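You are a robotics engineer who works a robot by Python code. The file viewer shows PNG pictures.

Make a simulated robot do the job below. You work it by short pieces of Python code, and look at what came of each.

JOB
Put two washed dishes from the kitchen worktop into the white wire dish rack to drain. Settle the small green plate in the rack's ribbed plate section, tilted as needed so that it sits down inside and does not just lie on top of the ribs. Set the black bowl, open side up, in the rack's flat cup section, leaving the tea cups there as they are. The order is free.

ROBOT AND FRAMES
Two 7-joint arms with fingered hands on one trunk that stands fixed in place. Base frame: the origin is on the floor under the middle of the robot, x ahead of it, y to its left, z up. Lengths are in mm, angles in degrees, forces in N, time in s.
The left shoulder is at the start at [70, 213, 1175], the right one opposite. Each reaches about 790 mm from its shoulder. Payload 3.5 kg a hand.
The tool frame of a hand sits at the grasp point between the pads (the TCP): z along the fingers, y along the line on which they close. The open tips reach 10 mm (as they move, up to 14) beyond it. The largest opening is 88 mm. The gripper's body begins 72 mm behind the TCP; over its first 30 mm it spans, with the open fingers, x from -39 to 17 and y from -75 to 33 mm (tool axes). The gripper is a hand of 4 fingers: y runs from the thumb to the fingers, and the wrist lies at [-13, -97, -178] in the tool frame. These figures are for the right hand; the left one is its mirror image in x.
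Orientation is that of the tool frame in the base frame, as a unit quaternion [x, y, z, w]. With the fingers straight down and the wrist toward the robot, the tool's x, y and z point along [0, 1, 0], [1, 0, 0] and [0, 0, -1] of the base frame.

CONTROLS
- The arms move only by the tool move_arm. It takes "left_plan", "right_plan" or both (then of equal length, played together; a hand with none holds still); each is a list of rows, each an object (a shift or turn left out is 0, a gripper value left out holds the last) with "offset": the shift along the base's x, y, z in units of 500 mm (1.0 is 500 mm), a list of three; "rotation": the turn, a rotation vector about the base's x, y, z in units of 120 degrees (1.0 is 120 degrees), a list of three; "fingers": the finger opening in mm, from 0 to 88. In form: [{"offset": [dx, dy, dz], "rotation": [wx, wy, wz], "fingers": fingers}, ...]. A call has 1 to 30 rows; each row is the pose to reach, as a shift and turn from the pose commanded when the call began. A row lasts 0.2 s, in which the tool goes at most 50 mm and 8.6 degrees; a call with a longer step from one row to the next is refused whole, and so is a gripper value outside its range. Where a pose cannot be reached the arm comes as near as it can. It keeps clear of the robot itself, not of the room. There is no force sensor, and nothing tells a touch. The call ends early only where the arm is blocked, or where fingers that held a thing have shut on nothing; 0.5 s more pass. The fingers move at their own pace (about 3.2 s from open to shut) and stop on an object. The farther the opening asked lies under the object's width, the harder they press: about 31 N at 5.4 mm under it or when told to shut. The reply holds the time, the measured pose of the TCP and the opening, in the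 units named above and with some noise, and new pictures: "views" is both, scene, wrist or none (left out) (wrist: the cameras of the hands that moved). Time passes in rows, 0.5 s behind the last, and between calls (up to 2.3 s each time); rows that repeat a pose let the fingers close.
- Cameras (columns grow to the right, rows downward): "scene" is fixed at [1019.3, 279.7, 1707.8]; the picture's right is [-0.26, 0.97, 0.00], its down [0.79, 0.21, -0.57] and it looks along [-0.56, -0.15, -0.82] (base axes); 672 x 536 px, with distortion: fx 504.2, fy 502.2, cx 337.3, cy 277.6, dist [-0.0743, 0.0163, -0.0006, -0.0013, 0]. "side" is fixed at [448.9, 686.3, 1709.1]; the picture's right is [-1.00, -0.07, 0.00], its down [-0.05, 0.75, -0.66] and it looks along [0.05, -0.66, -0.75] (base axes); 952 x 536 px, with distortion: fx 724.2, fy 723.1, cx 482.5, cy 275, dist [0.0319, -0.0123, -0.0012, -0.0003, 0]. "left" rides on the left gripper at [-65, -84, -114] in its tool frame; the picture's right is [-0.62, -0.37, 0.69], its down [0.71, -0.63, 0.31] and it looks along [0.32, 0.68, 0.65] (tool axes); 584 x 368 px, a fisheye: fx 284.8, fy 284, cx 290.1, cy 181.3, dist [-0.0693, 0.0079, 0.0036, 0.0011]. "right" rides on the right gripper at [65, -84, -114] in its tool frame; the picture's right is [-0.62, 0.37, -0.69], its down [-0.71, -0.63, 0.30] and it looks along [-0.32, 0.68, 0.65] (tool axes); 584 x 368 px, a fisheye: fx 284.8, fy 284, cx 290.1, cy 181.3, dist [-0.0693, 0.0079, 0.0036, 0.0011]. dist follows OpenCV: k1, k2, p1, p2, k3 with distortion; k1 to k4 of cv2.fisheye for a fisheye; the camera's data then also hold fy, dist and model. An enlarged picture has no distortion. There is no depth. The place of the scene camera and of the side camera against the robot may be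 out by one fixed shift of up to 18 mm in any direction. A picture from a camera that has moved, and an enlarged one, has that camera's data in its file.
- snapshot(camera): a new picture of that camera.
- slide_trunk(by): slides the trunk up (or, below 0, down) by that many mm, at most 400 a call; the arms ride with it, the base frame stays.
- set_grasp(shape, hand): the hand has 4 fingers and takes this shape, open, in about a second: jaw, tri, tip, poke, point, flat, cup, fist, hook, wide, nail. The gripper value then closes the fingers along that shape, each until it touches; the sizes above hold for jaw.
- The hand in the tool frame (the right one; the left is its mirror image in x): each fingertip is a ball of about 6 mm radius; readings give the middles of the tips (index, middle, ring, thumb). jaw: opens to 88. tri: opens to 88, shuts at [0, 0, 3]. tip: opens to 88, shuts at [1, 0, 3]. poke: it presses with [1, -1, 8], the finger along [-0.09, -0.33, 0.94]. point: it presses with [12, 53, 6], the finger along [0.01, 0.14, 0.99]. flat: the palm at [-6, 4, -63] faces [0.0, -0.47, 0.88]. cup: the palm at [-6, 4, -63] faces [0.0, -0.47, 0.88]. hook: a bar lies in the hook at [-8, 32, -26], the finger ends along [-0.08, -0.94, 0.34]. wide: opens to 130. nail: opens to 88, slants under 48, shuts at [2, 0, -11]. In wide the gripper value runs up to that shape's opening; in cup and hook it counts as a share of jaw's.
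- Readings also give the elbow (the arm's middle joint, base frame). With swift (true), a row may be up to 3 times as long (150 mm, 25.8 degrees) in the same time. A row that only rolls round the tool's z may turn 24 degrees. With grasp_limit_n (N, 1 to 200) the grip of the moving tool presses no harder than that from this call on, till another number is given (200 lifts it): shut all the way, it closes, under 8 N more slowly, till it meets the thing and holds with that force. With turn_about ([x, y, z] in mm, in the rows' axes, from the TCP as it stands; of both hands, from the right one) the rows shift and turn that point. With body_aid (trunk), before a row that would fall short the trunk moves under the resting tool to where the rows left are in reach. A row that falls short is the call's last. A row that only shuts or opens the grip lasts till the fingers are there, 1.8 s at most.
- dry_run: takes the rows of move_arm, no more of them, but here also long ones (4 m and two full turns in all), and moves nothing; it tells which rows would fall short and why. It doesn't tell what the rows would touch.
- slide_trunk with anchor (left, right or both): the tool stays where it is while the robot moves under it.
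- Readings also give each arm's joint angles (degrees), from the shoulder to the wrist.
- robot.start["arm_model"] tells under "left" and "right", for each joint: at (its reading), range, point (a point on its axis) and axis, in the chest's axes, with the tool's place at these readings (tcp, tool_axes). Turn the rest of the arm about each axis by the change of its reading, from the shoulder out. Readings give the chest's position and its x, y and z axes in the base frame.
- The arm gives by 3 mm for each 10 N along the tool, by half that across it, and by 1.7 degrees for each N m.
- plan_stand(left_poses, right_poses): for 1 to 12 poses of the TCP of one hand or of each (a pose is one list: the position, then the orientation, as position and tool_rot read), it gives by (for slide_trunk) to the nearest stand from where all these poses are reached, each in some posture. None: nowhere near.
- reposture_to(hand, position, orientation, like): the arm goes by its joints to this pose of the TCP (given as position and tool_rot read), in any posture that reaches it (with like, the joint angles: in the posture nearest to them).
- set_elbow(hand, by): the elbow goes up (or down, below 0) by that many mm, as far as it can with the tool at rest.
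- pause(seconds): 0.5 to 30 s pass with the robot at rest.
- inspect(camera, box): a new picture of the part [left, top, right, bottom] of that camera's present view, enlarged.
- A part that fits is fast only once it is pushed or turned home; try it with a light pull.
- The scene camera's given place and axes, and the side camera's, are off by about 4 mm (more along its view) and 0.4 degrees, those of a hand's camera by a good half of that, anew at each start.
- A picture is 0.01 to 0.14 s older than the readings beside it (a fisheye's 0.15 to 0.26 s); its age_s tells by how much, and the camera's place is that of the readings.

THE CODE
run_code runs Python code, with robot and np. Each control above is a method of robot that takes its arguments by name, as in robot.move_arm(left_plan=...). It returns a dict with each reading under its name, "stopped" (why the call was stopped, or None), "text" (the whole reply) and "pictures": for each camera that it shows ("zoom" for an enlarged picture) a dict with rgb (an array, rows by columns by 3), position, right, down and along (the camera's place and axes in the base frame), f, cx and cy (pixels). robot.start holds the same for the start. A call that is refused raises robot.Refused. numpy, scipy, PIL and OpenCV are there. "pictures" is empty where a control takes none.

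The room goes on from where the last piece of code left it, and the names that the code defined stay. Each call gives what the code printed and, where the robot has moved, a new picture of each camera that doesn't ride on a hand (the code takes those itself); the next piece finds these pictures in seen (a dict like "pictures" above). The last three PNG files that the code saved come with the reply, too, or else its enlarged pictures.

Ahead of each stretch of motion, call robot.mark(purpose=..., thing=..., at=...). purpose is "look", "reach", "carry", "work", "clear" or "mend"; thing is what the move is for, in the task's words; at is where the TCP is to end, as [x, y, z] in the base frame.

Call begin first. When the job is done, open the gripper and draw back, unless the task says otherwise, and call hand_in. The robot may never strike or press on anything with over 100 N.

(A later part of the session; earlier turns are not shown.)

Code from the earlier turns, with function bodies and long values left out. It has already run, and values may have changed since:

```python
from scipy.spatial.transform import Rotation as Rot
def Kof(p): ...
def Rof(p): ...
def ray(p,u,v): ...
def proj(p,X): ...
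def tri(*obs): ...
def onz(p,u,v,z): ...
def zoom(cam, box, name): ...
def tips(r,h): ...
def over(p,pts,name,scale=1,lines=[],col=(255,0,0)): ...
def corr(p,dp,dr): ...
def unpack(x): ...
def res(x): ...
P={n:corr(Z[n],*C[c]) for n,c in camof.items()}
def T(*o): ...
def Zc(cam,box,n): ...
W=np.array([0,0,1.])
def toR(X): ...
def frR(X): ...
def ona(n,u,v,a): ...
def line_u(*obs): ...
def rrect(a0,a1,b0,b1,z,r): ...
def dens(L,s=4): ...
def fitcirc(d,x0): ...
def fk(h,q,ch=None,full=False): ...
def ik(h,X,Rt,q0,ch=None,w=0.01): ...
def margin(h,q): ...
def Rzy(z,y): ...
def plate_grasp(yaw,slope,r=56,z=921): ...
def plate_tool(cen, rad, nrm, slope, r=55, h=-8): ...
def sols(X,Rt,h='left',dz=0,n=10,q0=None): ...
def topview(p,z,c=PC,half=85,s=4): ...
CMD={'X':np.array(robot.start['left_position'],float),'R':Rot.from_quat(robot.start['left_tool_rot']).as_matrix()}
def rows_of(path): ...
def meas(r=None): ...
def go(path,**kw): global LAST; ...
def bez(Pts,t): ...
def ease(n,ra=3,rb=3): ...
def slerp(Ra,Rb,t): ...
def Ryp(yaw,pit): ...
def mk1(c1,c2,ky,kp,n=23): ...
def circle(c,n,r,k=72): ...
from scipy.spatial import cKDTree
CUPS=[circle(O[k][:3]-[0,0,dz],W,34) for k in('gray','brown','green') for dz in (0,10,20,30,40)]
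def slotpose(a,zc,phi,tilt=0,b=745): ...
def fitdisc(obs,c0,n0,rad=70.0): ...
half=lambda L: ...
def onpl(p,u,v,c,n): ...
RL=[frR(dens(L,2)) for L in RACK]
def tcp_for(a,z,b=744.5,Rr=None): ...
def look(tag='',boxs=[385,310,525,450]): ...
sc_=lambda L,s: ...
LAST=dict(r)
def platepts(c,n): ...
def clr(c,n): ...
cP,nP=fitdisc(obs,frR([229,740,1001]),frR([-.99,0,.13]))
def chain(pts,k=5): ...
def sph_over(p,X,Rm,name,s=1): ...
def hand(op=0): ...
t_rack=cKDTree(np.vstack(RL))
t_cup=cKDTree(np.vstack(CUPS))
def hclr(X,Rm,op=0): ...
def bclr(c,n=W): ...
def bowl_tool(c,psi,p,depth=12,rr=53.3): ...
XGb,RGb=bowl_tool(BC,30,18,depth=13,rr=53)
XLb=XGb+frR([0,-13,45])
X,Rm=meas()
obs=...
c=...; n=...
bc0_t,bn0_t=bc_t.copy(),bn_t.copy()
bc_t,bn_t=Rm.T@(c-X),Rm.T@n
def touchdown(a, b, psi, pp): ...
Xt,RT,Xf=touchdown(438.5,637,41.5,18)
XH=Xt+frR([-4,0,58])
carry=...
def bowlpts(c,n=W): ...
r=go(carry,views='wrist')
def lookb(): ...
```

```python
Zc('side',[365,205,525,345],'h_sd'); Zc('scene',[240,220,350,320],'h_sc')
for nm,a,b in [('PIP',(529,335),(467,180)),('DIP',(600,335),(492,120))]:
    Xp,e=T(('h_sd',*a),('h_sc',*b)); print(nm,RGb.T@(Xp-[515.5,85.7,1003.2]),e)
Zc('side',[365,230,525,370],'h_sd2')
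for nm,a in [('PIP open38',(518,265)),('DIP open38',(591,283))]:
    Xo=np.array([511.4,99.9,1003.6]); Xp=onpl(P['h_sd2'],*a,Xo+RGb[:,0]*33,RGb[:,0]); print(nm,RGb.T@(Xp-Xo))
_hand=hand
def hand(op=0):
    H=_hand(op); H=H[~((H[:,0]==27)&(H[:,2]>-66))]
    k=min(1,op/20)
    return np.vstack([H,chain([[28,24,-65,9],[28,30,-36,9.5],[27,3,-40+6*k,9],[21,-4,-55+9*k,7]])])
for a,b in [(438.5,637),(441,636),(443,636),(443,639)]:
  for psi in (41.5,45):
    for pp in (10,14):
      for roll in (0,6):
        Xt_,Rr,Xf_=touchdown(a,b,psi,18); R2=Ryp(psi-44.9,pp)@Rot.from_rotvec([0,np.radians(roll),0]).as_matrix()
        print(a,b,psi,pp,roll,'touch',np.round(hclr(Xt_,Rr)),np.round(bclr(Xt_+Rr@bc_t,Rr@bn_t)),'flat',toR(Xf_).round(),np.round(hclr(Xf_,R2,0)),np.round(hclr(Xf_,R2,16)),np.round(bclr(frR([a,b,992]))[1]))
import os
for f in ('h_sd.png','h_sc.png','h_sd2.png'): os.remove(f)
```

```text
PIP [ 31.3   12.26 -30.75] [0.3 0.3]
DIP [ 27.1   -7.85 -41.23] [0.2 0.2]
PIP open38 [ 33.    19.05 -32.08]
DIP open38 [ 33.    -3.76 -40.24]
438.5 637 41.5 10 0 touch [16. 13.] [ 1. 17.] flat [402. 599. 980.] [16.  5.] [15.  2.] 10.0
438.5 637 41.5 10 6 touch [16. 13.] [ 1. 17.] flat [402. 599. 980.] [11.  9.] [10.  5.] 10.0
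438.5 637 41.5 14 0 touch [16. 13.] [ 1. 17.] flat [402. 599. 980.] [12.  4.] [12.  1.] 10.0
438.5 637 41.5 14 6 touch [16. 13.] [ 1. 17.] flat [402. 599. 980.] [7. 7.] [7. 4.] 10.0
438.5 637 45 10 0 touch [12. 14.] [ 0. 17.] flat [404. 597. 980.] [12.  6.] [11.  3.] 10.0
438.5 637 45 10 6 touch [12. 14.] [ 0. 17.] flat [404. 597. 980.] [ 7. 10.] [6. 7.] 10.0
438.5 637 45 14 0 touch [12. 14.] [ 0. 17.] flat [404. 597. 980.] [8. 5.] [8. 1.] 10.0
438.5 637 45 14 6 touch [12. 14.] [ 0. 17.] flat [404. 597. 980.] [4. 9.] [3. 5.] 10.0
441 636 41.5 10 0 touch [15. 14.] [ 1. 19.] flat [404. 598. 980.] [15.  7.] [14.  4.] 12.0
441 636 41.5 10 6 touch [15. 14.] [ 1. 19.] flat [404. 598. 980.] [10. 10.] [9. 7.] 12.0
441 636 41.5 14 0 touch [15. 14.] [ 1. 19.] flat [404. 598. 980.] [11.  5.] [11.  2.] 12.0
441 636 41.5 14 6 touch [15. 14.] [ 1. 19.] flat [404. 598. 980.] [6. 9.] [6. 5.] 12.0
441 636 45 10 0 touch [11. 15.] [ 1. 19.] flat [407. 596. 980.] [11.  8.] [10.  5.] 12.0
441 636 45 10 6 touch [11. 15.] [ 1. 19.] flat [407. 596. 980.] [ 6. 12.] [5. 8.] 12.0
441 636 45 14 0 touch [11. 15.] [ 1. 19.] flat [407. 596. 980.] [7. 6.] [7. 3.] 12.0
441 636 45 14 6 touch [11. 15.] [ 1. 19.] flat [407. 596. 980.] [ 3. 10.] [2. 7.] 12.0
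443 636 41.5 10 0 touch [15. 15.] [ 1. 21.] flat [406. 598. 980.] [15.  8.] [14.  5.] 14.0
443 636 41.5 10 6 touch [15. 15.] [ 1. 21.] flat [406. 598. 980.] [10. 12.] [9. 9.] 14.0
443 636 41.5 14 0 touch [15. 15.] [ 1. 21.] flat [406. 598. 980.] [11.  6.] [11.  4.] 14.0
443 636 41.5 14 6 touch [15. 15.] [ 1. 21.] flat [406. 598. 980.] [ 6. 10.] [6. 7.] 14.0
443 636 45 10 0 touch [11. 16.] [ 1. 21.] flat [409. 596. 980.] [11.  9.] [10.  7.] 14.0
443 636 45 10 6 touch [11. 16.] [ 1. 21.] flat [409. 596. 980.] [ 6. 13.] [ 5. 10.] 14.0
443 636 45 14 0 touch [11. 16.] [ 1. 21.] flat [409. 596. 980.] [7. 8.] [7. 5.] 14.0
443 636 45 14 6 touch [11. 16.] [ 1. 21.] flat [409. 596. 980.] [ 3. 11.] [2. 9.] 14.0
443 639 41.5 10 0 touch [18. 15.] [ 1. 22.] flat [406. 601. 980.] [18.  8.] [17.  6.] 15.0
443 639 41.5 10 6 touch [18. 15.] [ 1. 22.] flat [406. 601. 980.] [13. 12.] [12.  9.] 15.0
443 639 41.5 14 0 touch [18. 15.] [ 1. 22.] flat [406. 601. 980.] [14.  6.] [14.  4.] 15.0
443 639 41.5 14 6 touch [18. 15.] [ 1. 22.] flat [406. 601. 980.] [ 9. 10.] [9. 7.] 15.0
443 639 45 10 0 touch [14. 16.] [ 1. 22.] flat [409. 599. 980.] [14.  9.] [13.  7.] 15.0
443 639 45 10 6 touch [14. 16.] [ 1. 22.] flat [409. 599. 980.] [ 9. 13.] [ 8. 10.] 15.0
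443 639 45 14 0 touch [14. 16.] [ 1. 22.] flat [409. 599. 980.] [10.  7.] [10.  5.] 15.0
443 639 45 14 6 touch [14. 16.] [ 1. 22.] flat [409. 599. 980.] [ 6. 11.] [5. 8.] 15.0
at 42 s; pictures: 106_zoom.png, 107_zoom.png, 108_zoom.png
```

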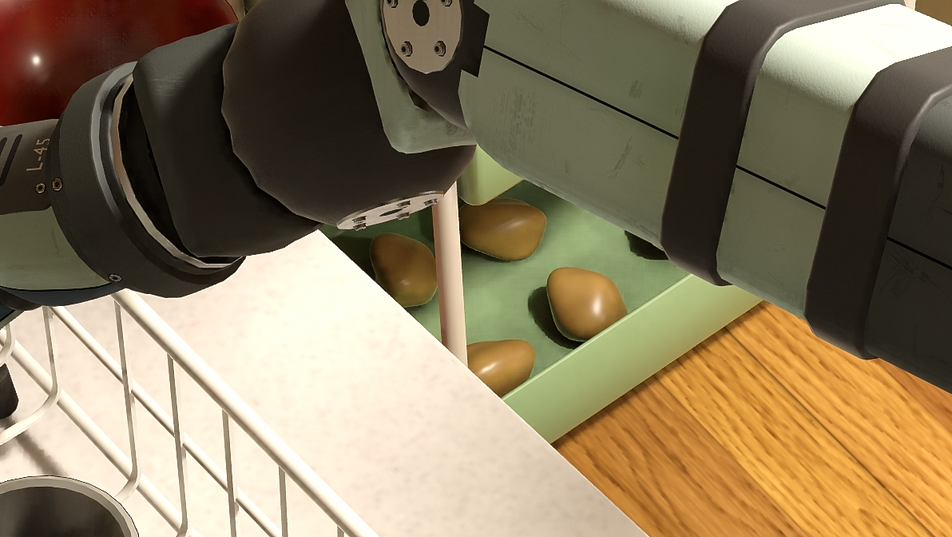

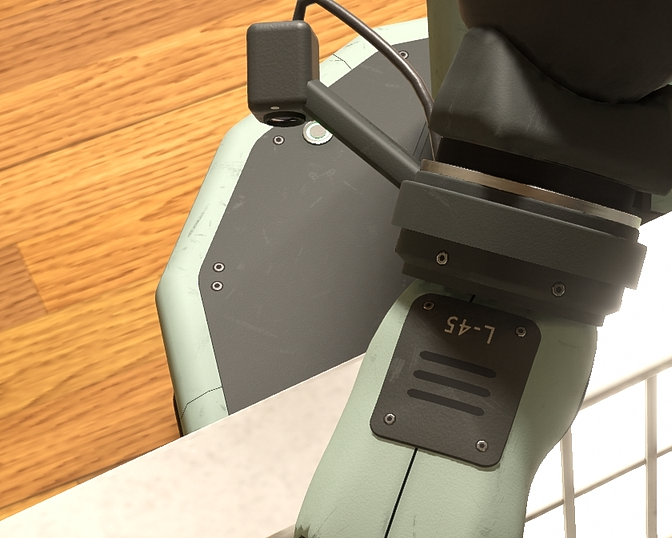

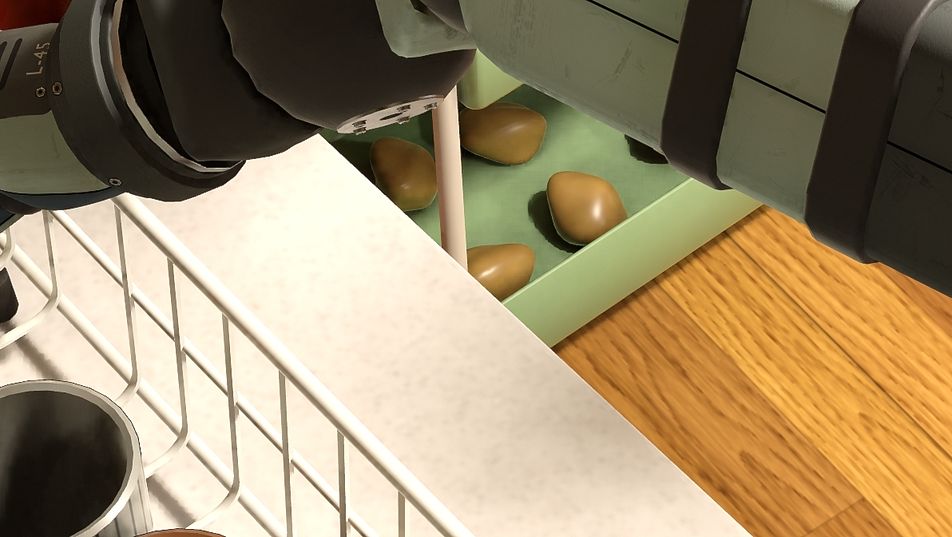

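```python
def hand(op=0):
    H=_hand(op); H=H[~((H[:,0]==27)&(H[:,2]>-66))]
    k=min(1,op/38)
    return np.vstack([H,chain([[28,24,-65,9],[25,12+7*k,-31,9.5],[21.5,-8+4*k,-41,9],[21,-4,-55+9*k,7]])])
Xt,RT,Xf=touchdown(440.5,637,42.5,17); RF=Ryp(42.5-44.9,12)
Xt=Xt+frR([-2,-1,0]); Xf=Xf+frR([0.8,0.3,0])
Xs=CMD['X'].copy(); R_0=CMD['R'].copy()
p=[(bez([Xs,Xs-W*35,Xt],t),slerp(R_0,RT,t),None) for t in ease(8,2,3)]+[(Xt+(Xf-Xt)*t,slerp(RT,RF,t),None) for t in (.3,.6,.85,1)]
def rimclr(c,n):
    q=np.vstack([circle(c-n*h,n,rr) for rr,h in[(58.3,0),(55,12),(49,25)]]); return float(t_rack.query(q)[0].min()-2),float(t_cup.query(q)[0].min())
m=[]
for X_,R_,f in p:
    print(toR(X_).round(1),np.round(rimclr(X_+R_@bc_t,R_@bn_t)),np.round(hclr(X_,R_))); m.append(min(hclr(X_,R_)))
print('open',hclr(Xf,RF,16))
if min(m)>5:
    robot.mark(purpose='carry',thing='black bowl',at=Xf.tolist())
    r=go(p,views='wrist')
    cc=circle(frR([440.5,637,992]),W,58.3)
    over(LAST['pictures']['left'],[],'l6',2,[cc]);
    over(Zc('side',[200,260,420,420],'g_sd'),[],'g_sd',1,[cc,CUPS[0]]);
    over(Zc('scene',[230,300,390,460],'g_sc'),[],'g_sc',1.5,[cc,CUPS[0],circle(frR([440.5,637,935.5]),W,20.4)]);
```

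```text
[ 403.1  603.2 1043.2] [14. 29.] [42. 35.]
[ 403.2  603.2 1035.1] [10. 24.] [37. 29.]
[ 403.8  603.1 1023.7] [12. 20.] [31. 23.]
[ 404.7  603.  1013.1] [12. 17.] [26. 19.]
[ 405.9  602.7 1003.5] [10. 17.] [21. 16.]
[407.1 602.5 996.8] [ 8. 16.] [18. 15.]
[408.  602.4 992.6] [ 8. 17.] [16. 14.]
[408.5 602.3 990.6] [ 6. 18.] [15. 12.]
[407.5 601.1 987.4] [ 4. 17.] [15.  9.]
[406.6 600.  984.3] [ 6. 16.] [14.  7.]
[405.8 599.  981.7] [ 9. 16.] [13.  5.]
[405.4 598.5 980.1] [10. 15.] [13.  4.]
open (12.264768484382312, 4.407990064440819)
at 42 s; pictures: none, as the robot has not moved
```

```python
Xt,RT,Xf=touchdown(440.5,637.5,44,17); RF=Ryp(44-44.9,10)@Rot.from_rotvec([0,np.radians(2.5),0]).as_matrix()
Xt=Xt+frR([-2.5,-1,0]); Xf=Xf+frR([1.2,0.5,0.8])
p=[(bez([Xs,Xs-W*35,Xt],t),slerp(R_0,RT,t),None) for t in ease(8,2,3)]+[(Xt+(Xf-Xt)*t,slerp(RT,RF,t),None) for t in (.3,.6,.85,1)]
m=[min(hclr(X_,R_)) for X_,R_,f in p]; print(np.round(m),'open',hclr(Xf,RF,16))
if min(m)>6:
    robot.mark(purpose='carry',thing='black bowl',at=Xf.tolist())
    r=go(p,views='wrist')
    cc=circle(frR([441.5,638,992]),W,58.3)
    over(LAST['pictures']['left'],[],'l6',2,[cc]);
    over(Zc('side',[200,260,420,420],'g_sd'),[],'g_sd',1,[cc,CUPS[0]]);
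    over(Zc('scene',[230,300,390,460],'g_sc'),[],'g_sc',1.5,[cc,CUPS[0],circle(frR([441.5,638,935.5]),W,20.4)]);
```

```text
[35. 29. 23. 19. 17. 16. 14. 12. 11.  9.  8.  7.] open (11.14541638020307, 8.1548807074279)
12 rows; max step [11.4  2.2]
stopped None | pos [709.3 136.1 982.6] rack [406.36 597.08 982.6 ] err [-0.28 -1.33  1.72] roterr [-0.18 -0.23 -0.24] gap 0.1
q [106.1, 16.6, 60.6, 63.9, 44.3, 12.3, -41.6] elbow [355.3, 272.0, 1242.0] chest [3.8, 0.7, 1174.6] tips [[-6.5, 5.4, 2.6], [5.8, 5.6, 2.7], [20.9, -3.5, -55.6], [0.3, -4.2, 1.4]]
at 45 s; pictures: scene, side, l6.png, g_sd.png, g_sc.png
```

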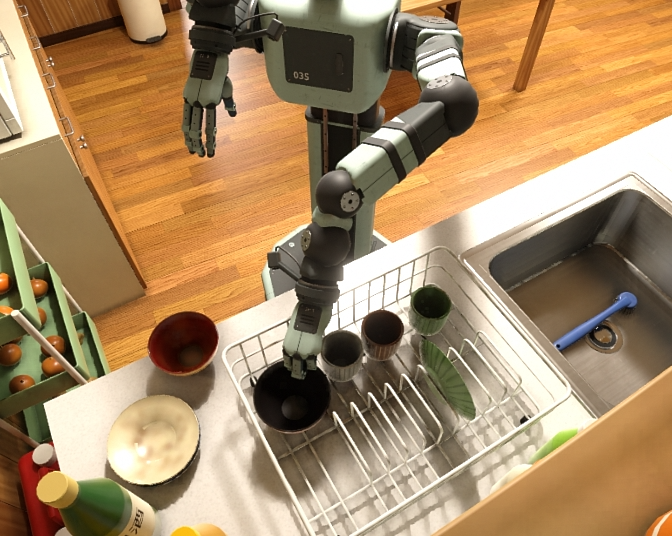

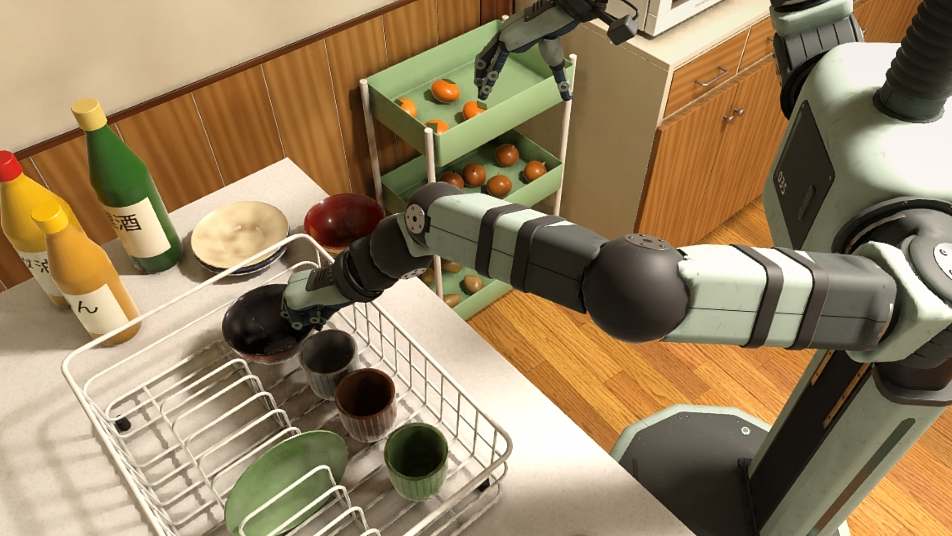

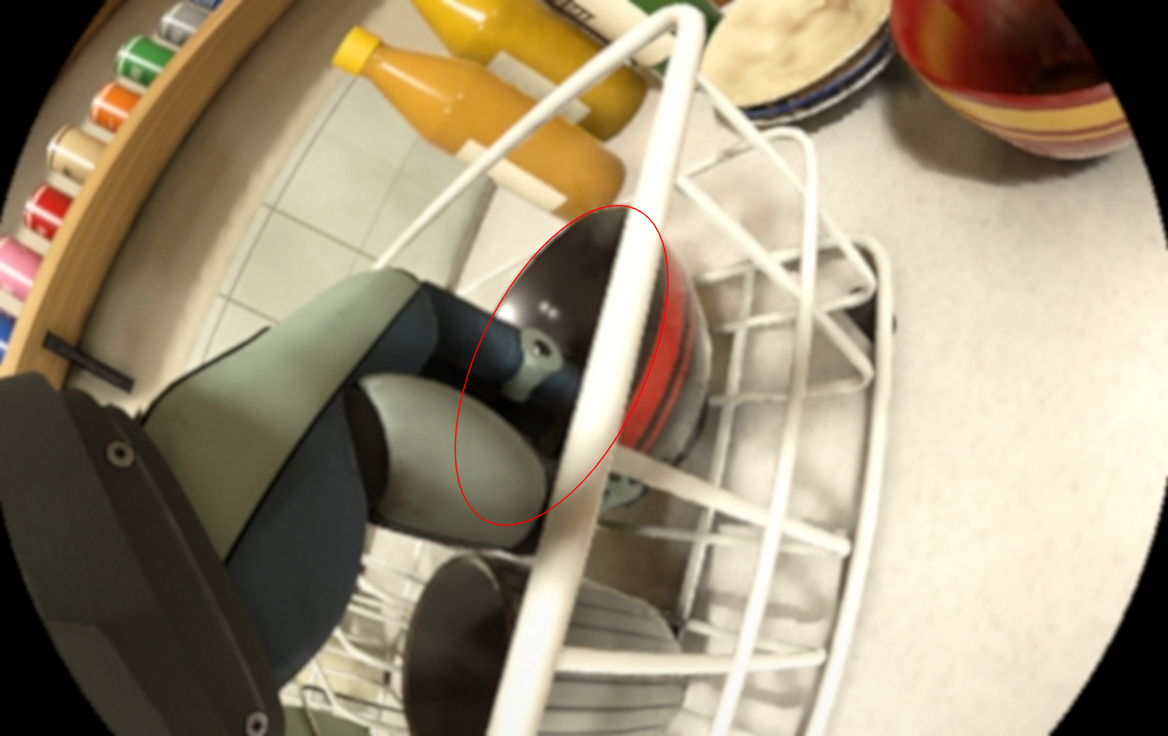

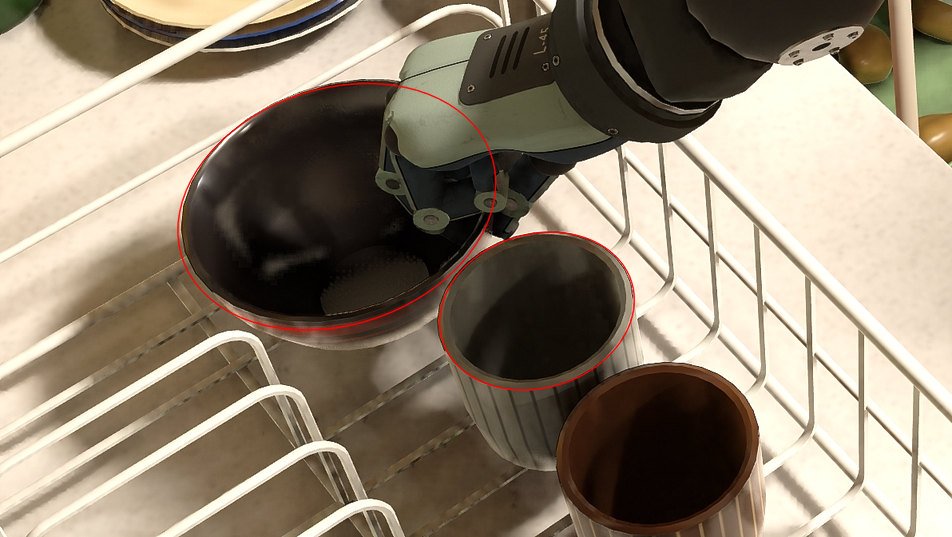

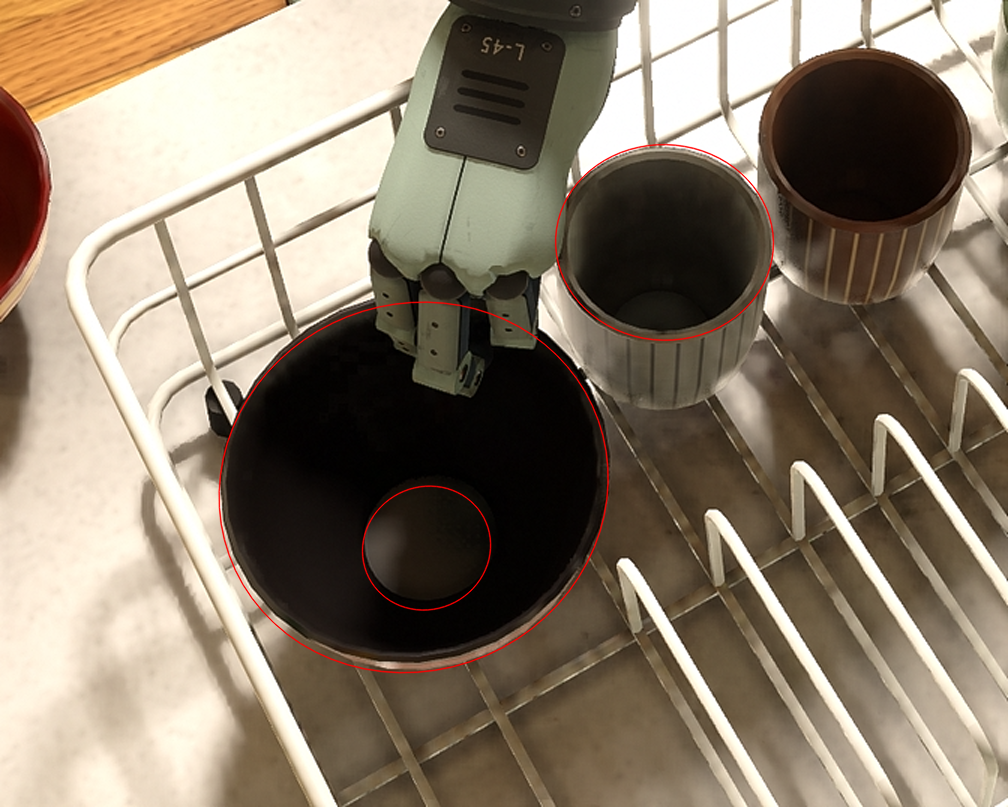

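```python
Xs=CMD['X'].copy(); XE=frR([290,520,1160])
p=[(Xs,RF,18)]+[(bez([Xs,Xs-RF[:,2]*90,Xs+frR([-40,-30,165]),XE],t),slerp(RF,Ryp(-8,8),t),18+max(0,t-.3)/.7*55) for t in ease(12,4,3)]
m=[min(hclr(X_,R_,f)) for X_,R_,f in p]; print(np.round(m))
d=robot.dry_run(left_plan=rows_of(p))['text']; print(d)
if d.startswith('every row') and min(m)>6:
    robot.mark(purpose='clear',thing='black bowl',at=XE.tolist())
    r=go(p,views='wrist')
    Ls=[CUPS[0],CUPS[5],CUPS[10],circle(cP,nP,70),circle(frR([441.5,636,992]),W,58.3)]
    over(LAST['pictures']['left'],[],'l6',2);
    over(Zc('side',[50,220,530,536],'g_sd'),[],'g_sd',1.3,Ls);
    over(Zc('scene',[210,230,590,536],'g_sc'),[],'g_sc',2,Ls);
```

```text
[  8.  12.  14.  19.  25.  35.  51.  69.  86. 101. 111. 117. 120.]
13 rows; max step [29.2  1. ]
every row is in reach
left fingertips at the last pose, as now bent (base frame): [[576.0, 155.0, 1158.0], [578.0, 169.0, 1158.0], [563.0, 186.0, 1215.0], [567.0, 164.0, 1158.0]]
13 rows; max step [29.2  1. ]
stopped None | pos [ 571.   163.1 1160.3] rack [ 289.33  518.58 1160.3 ] err [-0.67 -1.42  0.3 ] roterr [-0.07  0.19 -0.05] gap 68.0
q [132.5, 37.2, 72.7, 97.8, 67.0, 1.6, -35.7] elbow [260.4, 368.6, 1340.1] chest [3.7, 1.1, 1176.2] tips [[-8.0, 40.8, 4.0], [6.8, 39.4, 3.7], [20.8, -5.4, -47.2], [0.0, -39.7, 2.7]]
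at 49 s; pictures: scene, side, l6.png, g_sd.png, g_sc.png
```

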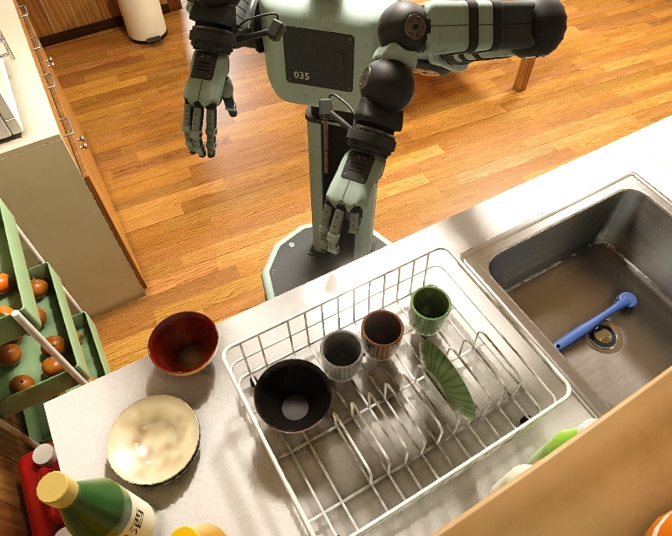

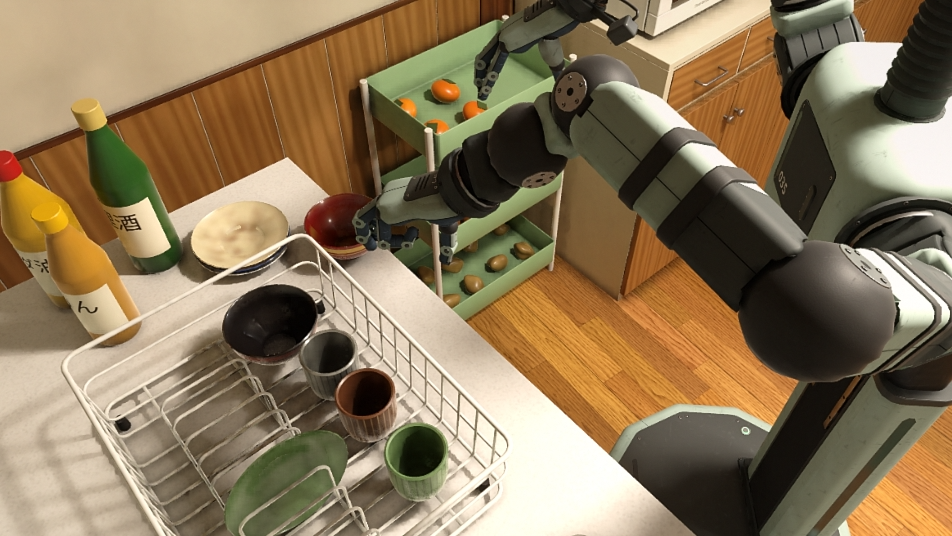

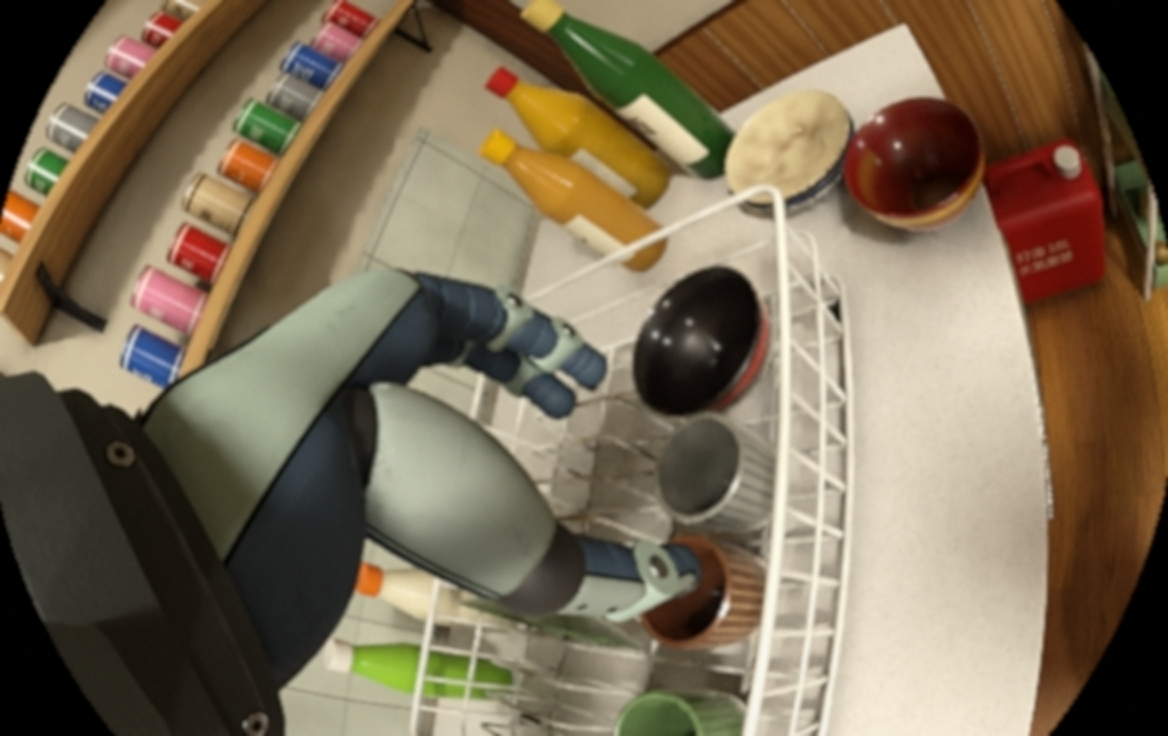

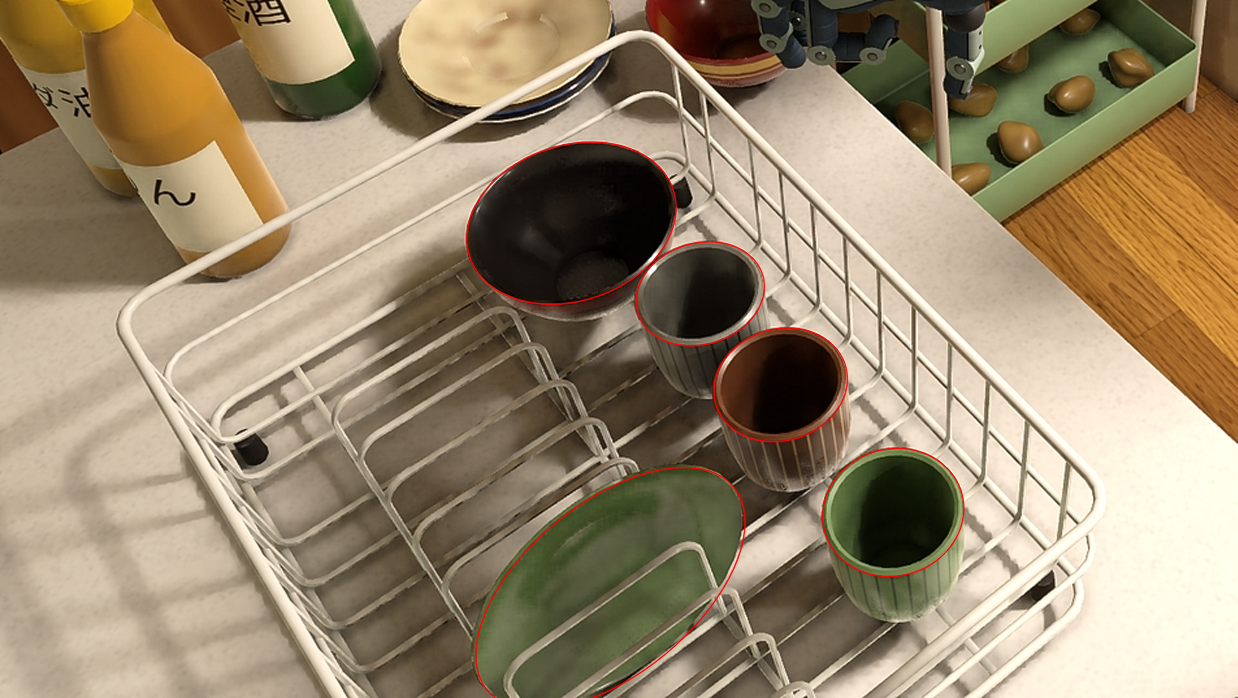

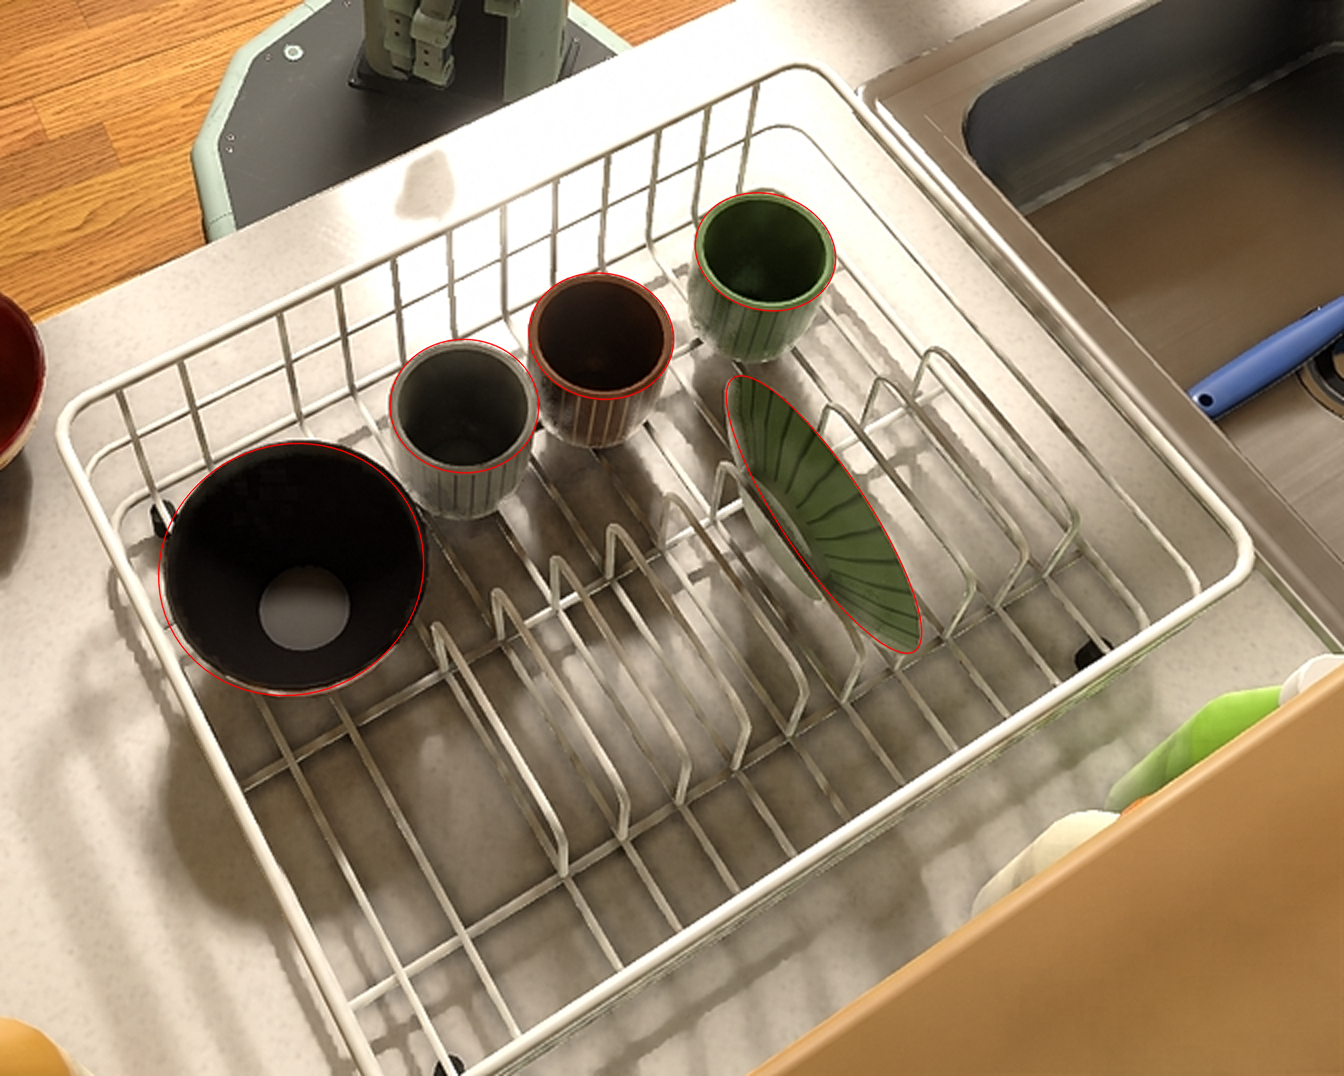

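Request:
hand_in()

```text
Handed in.
```

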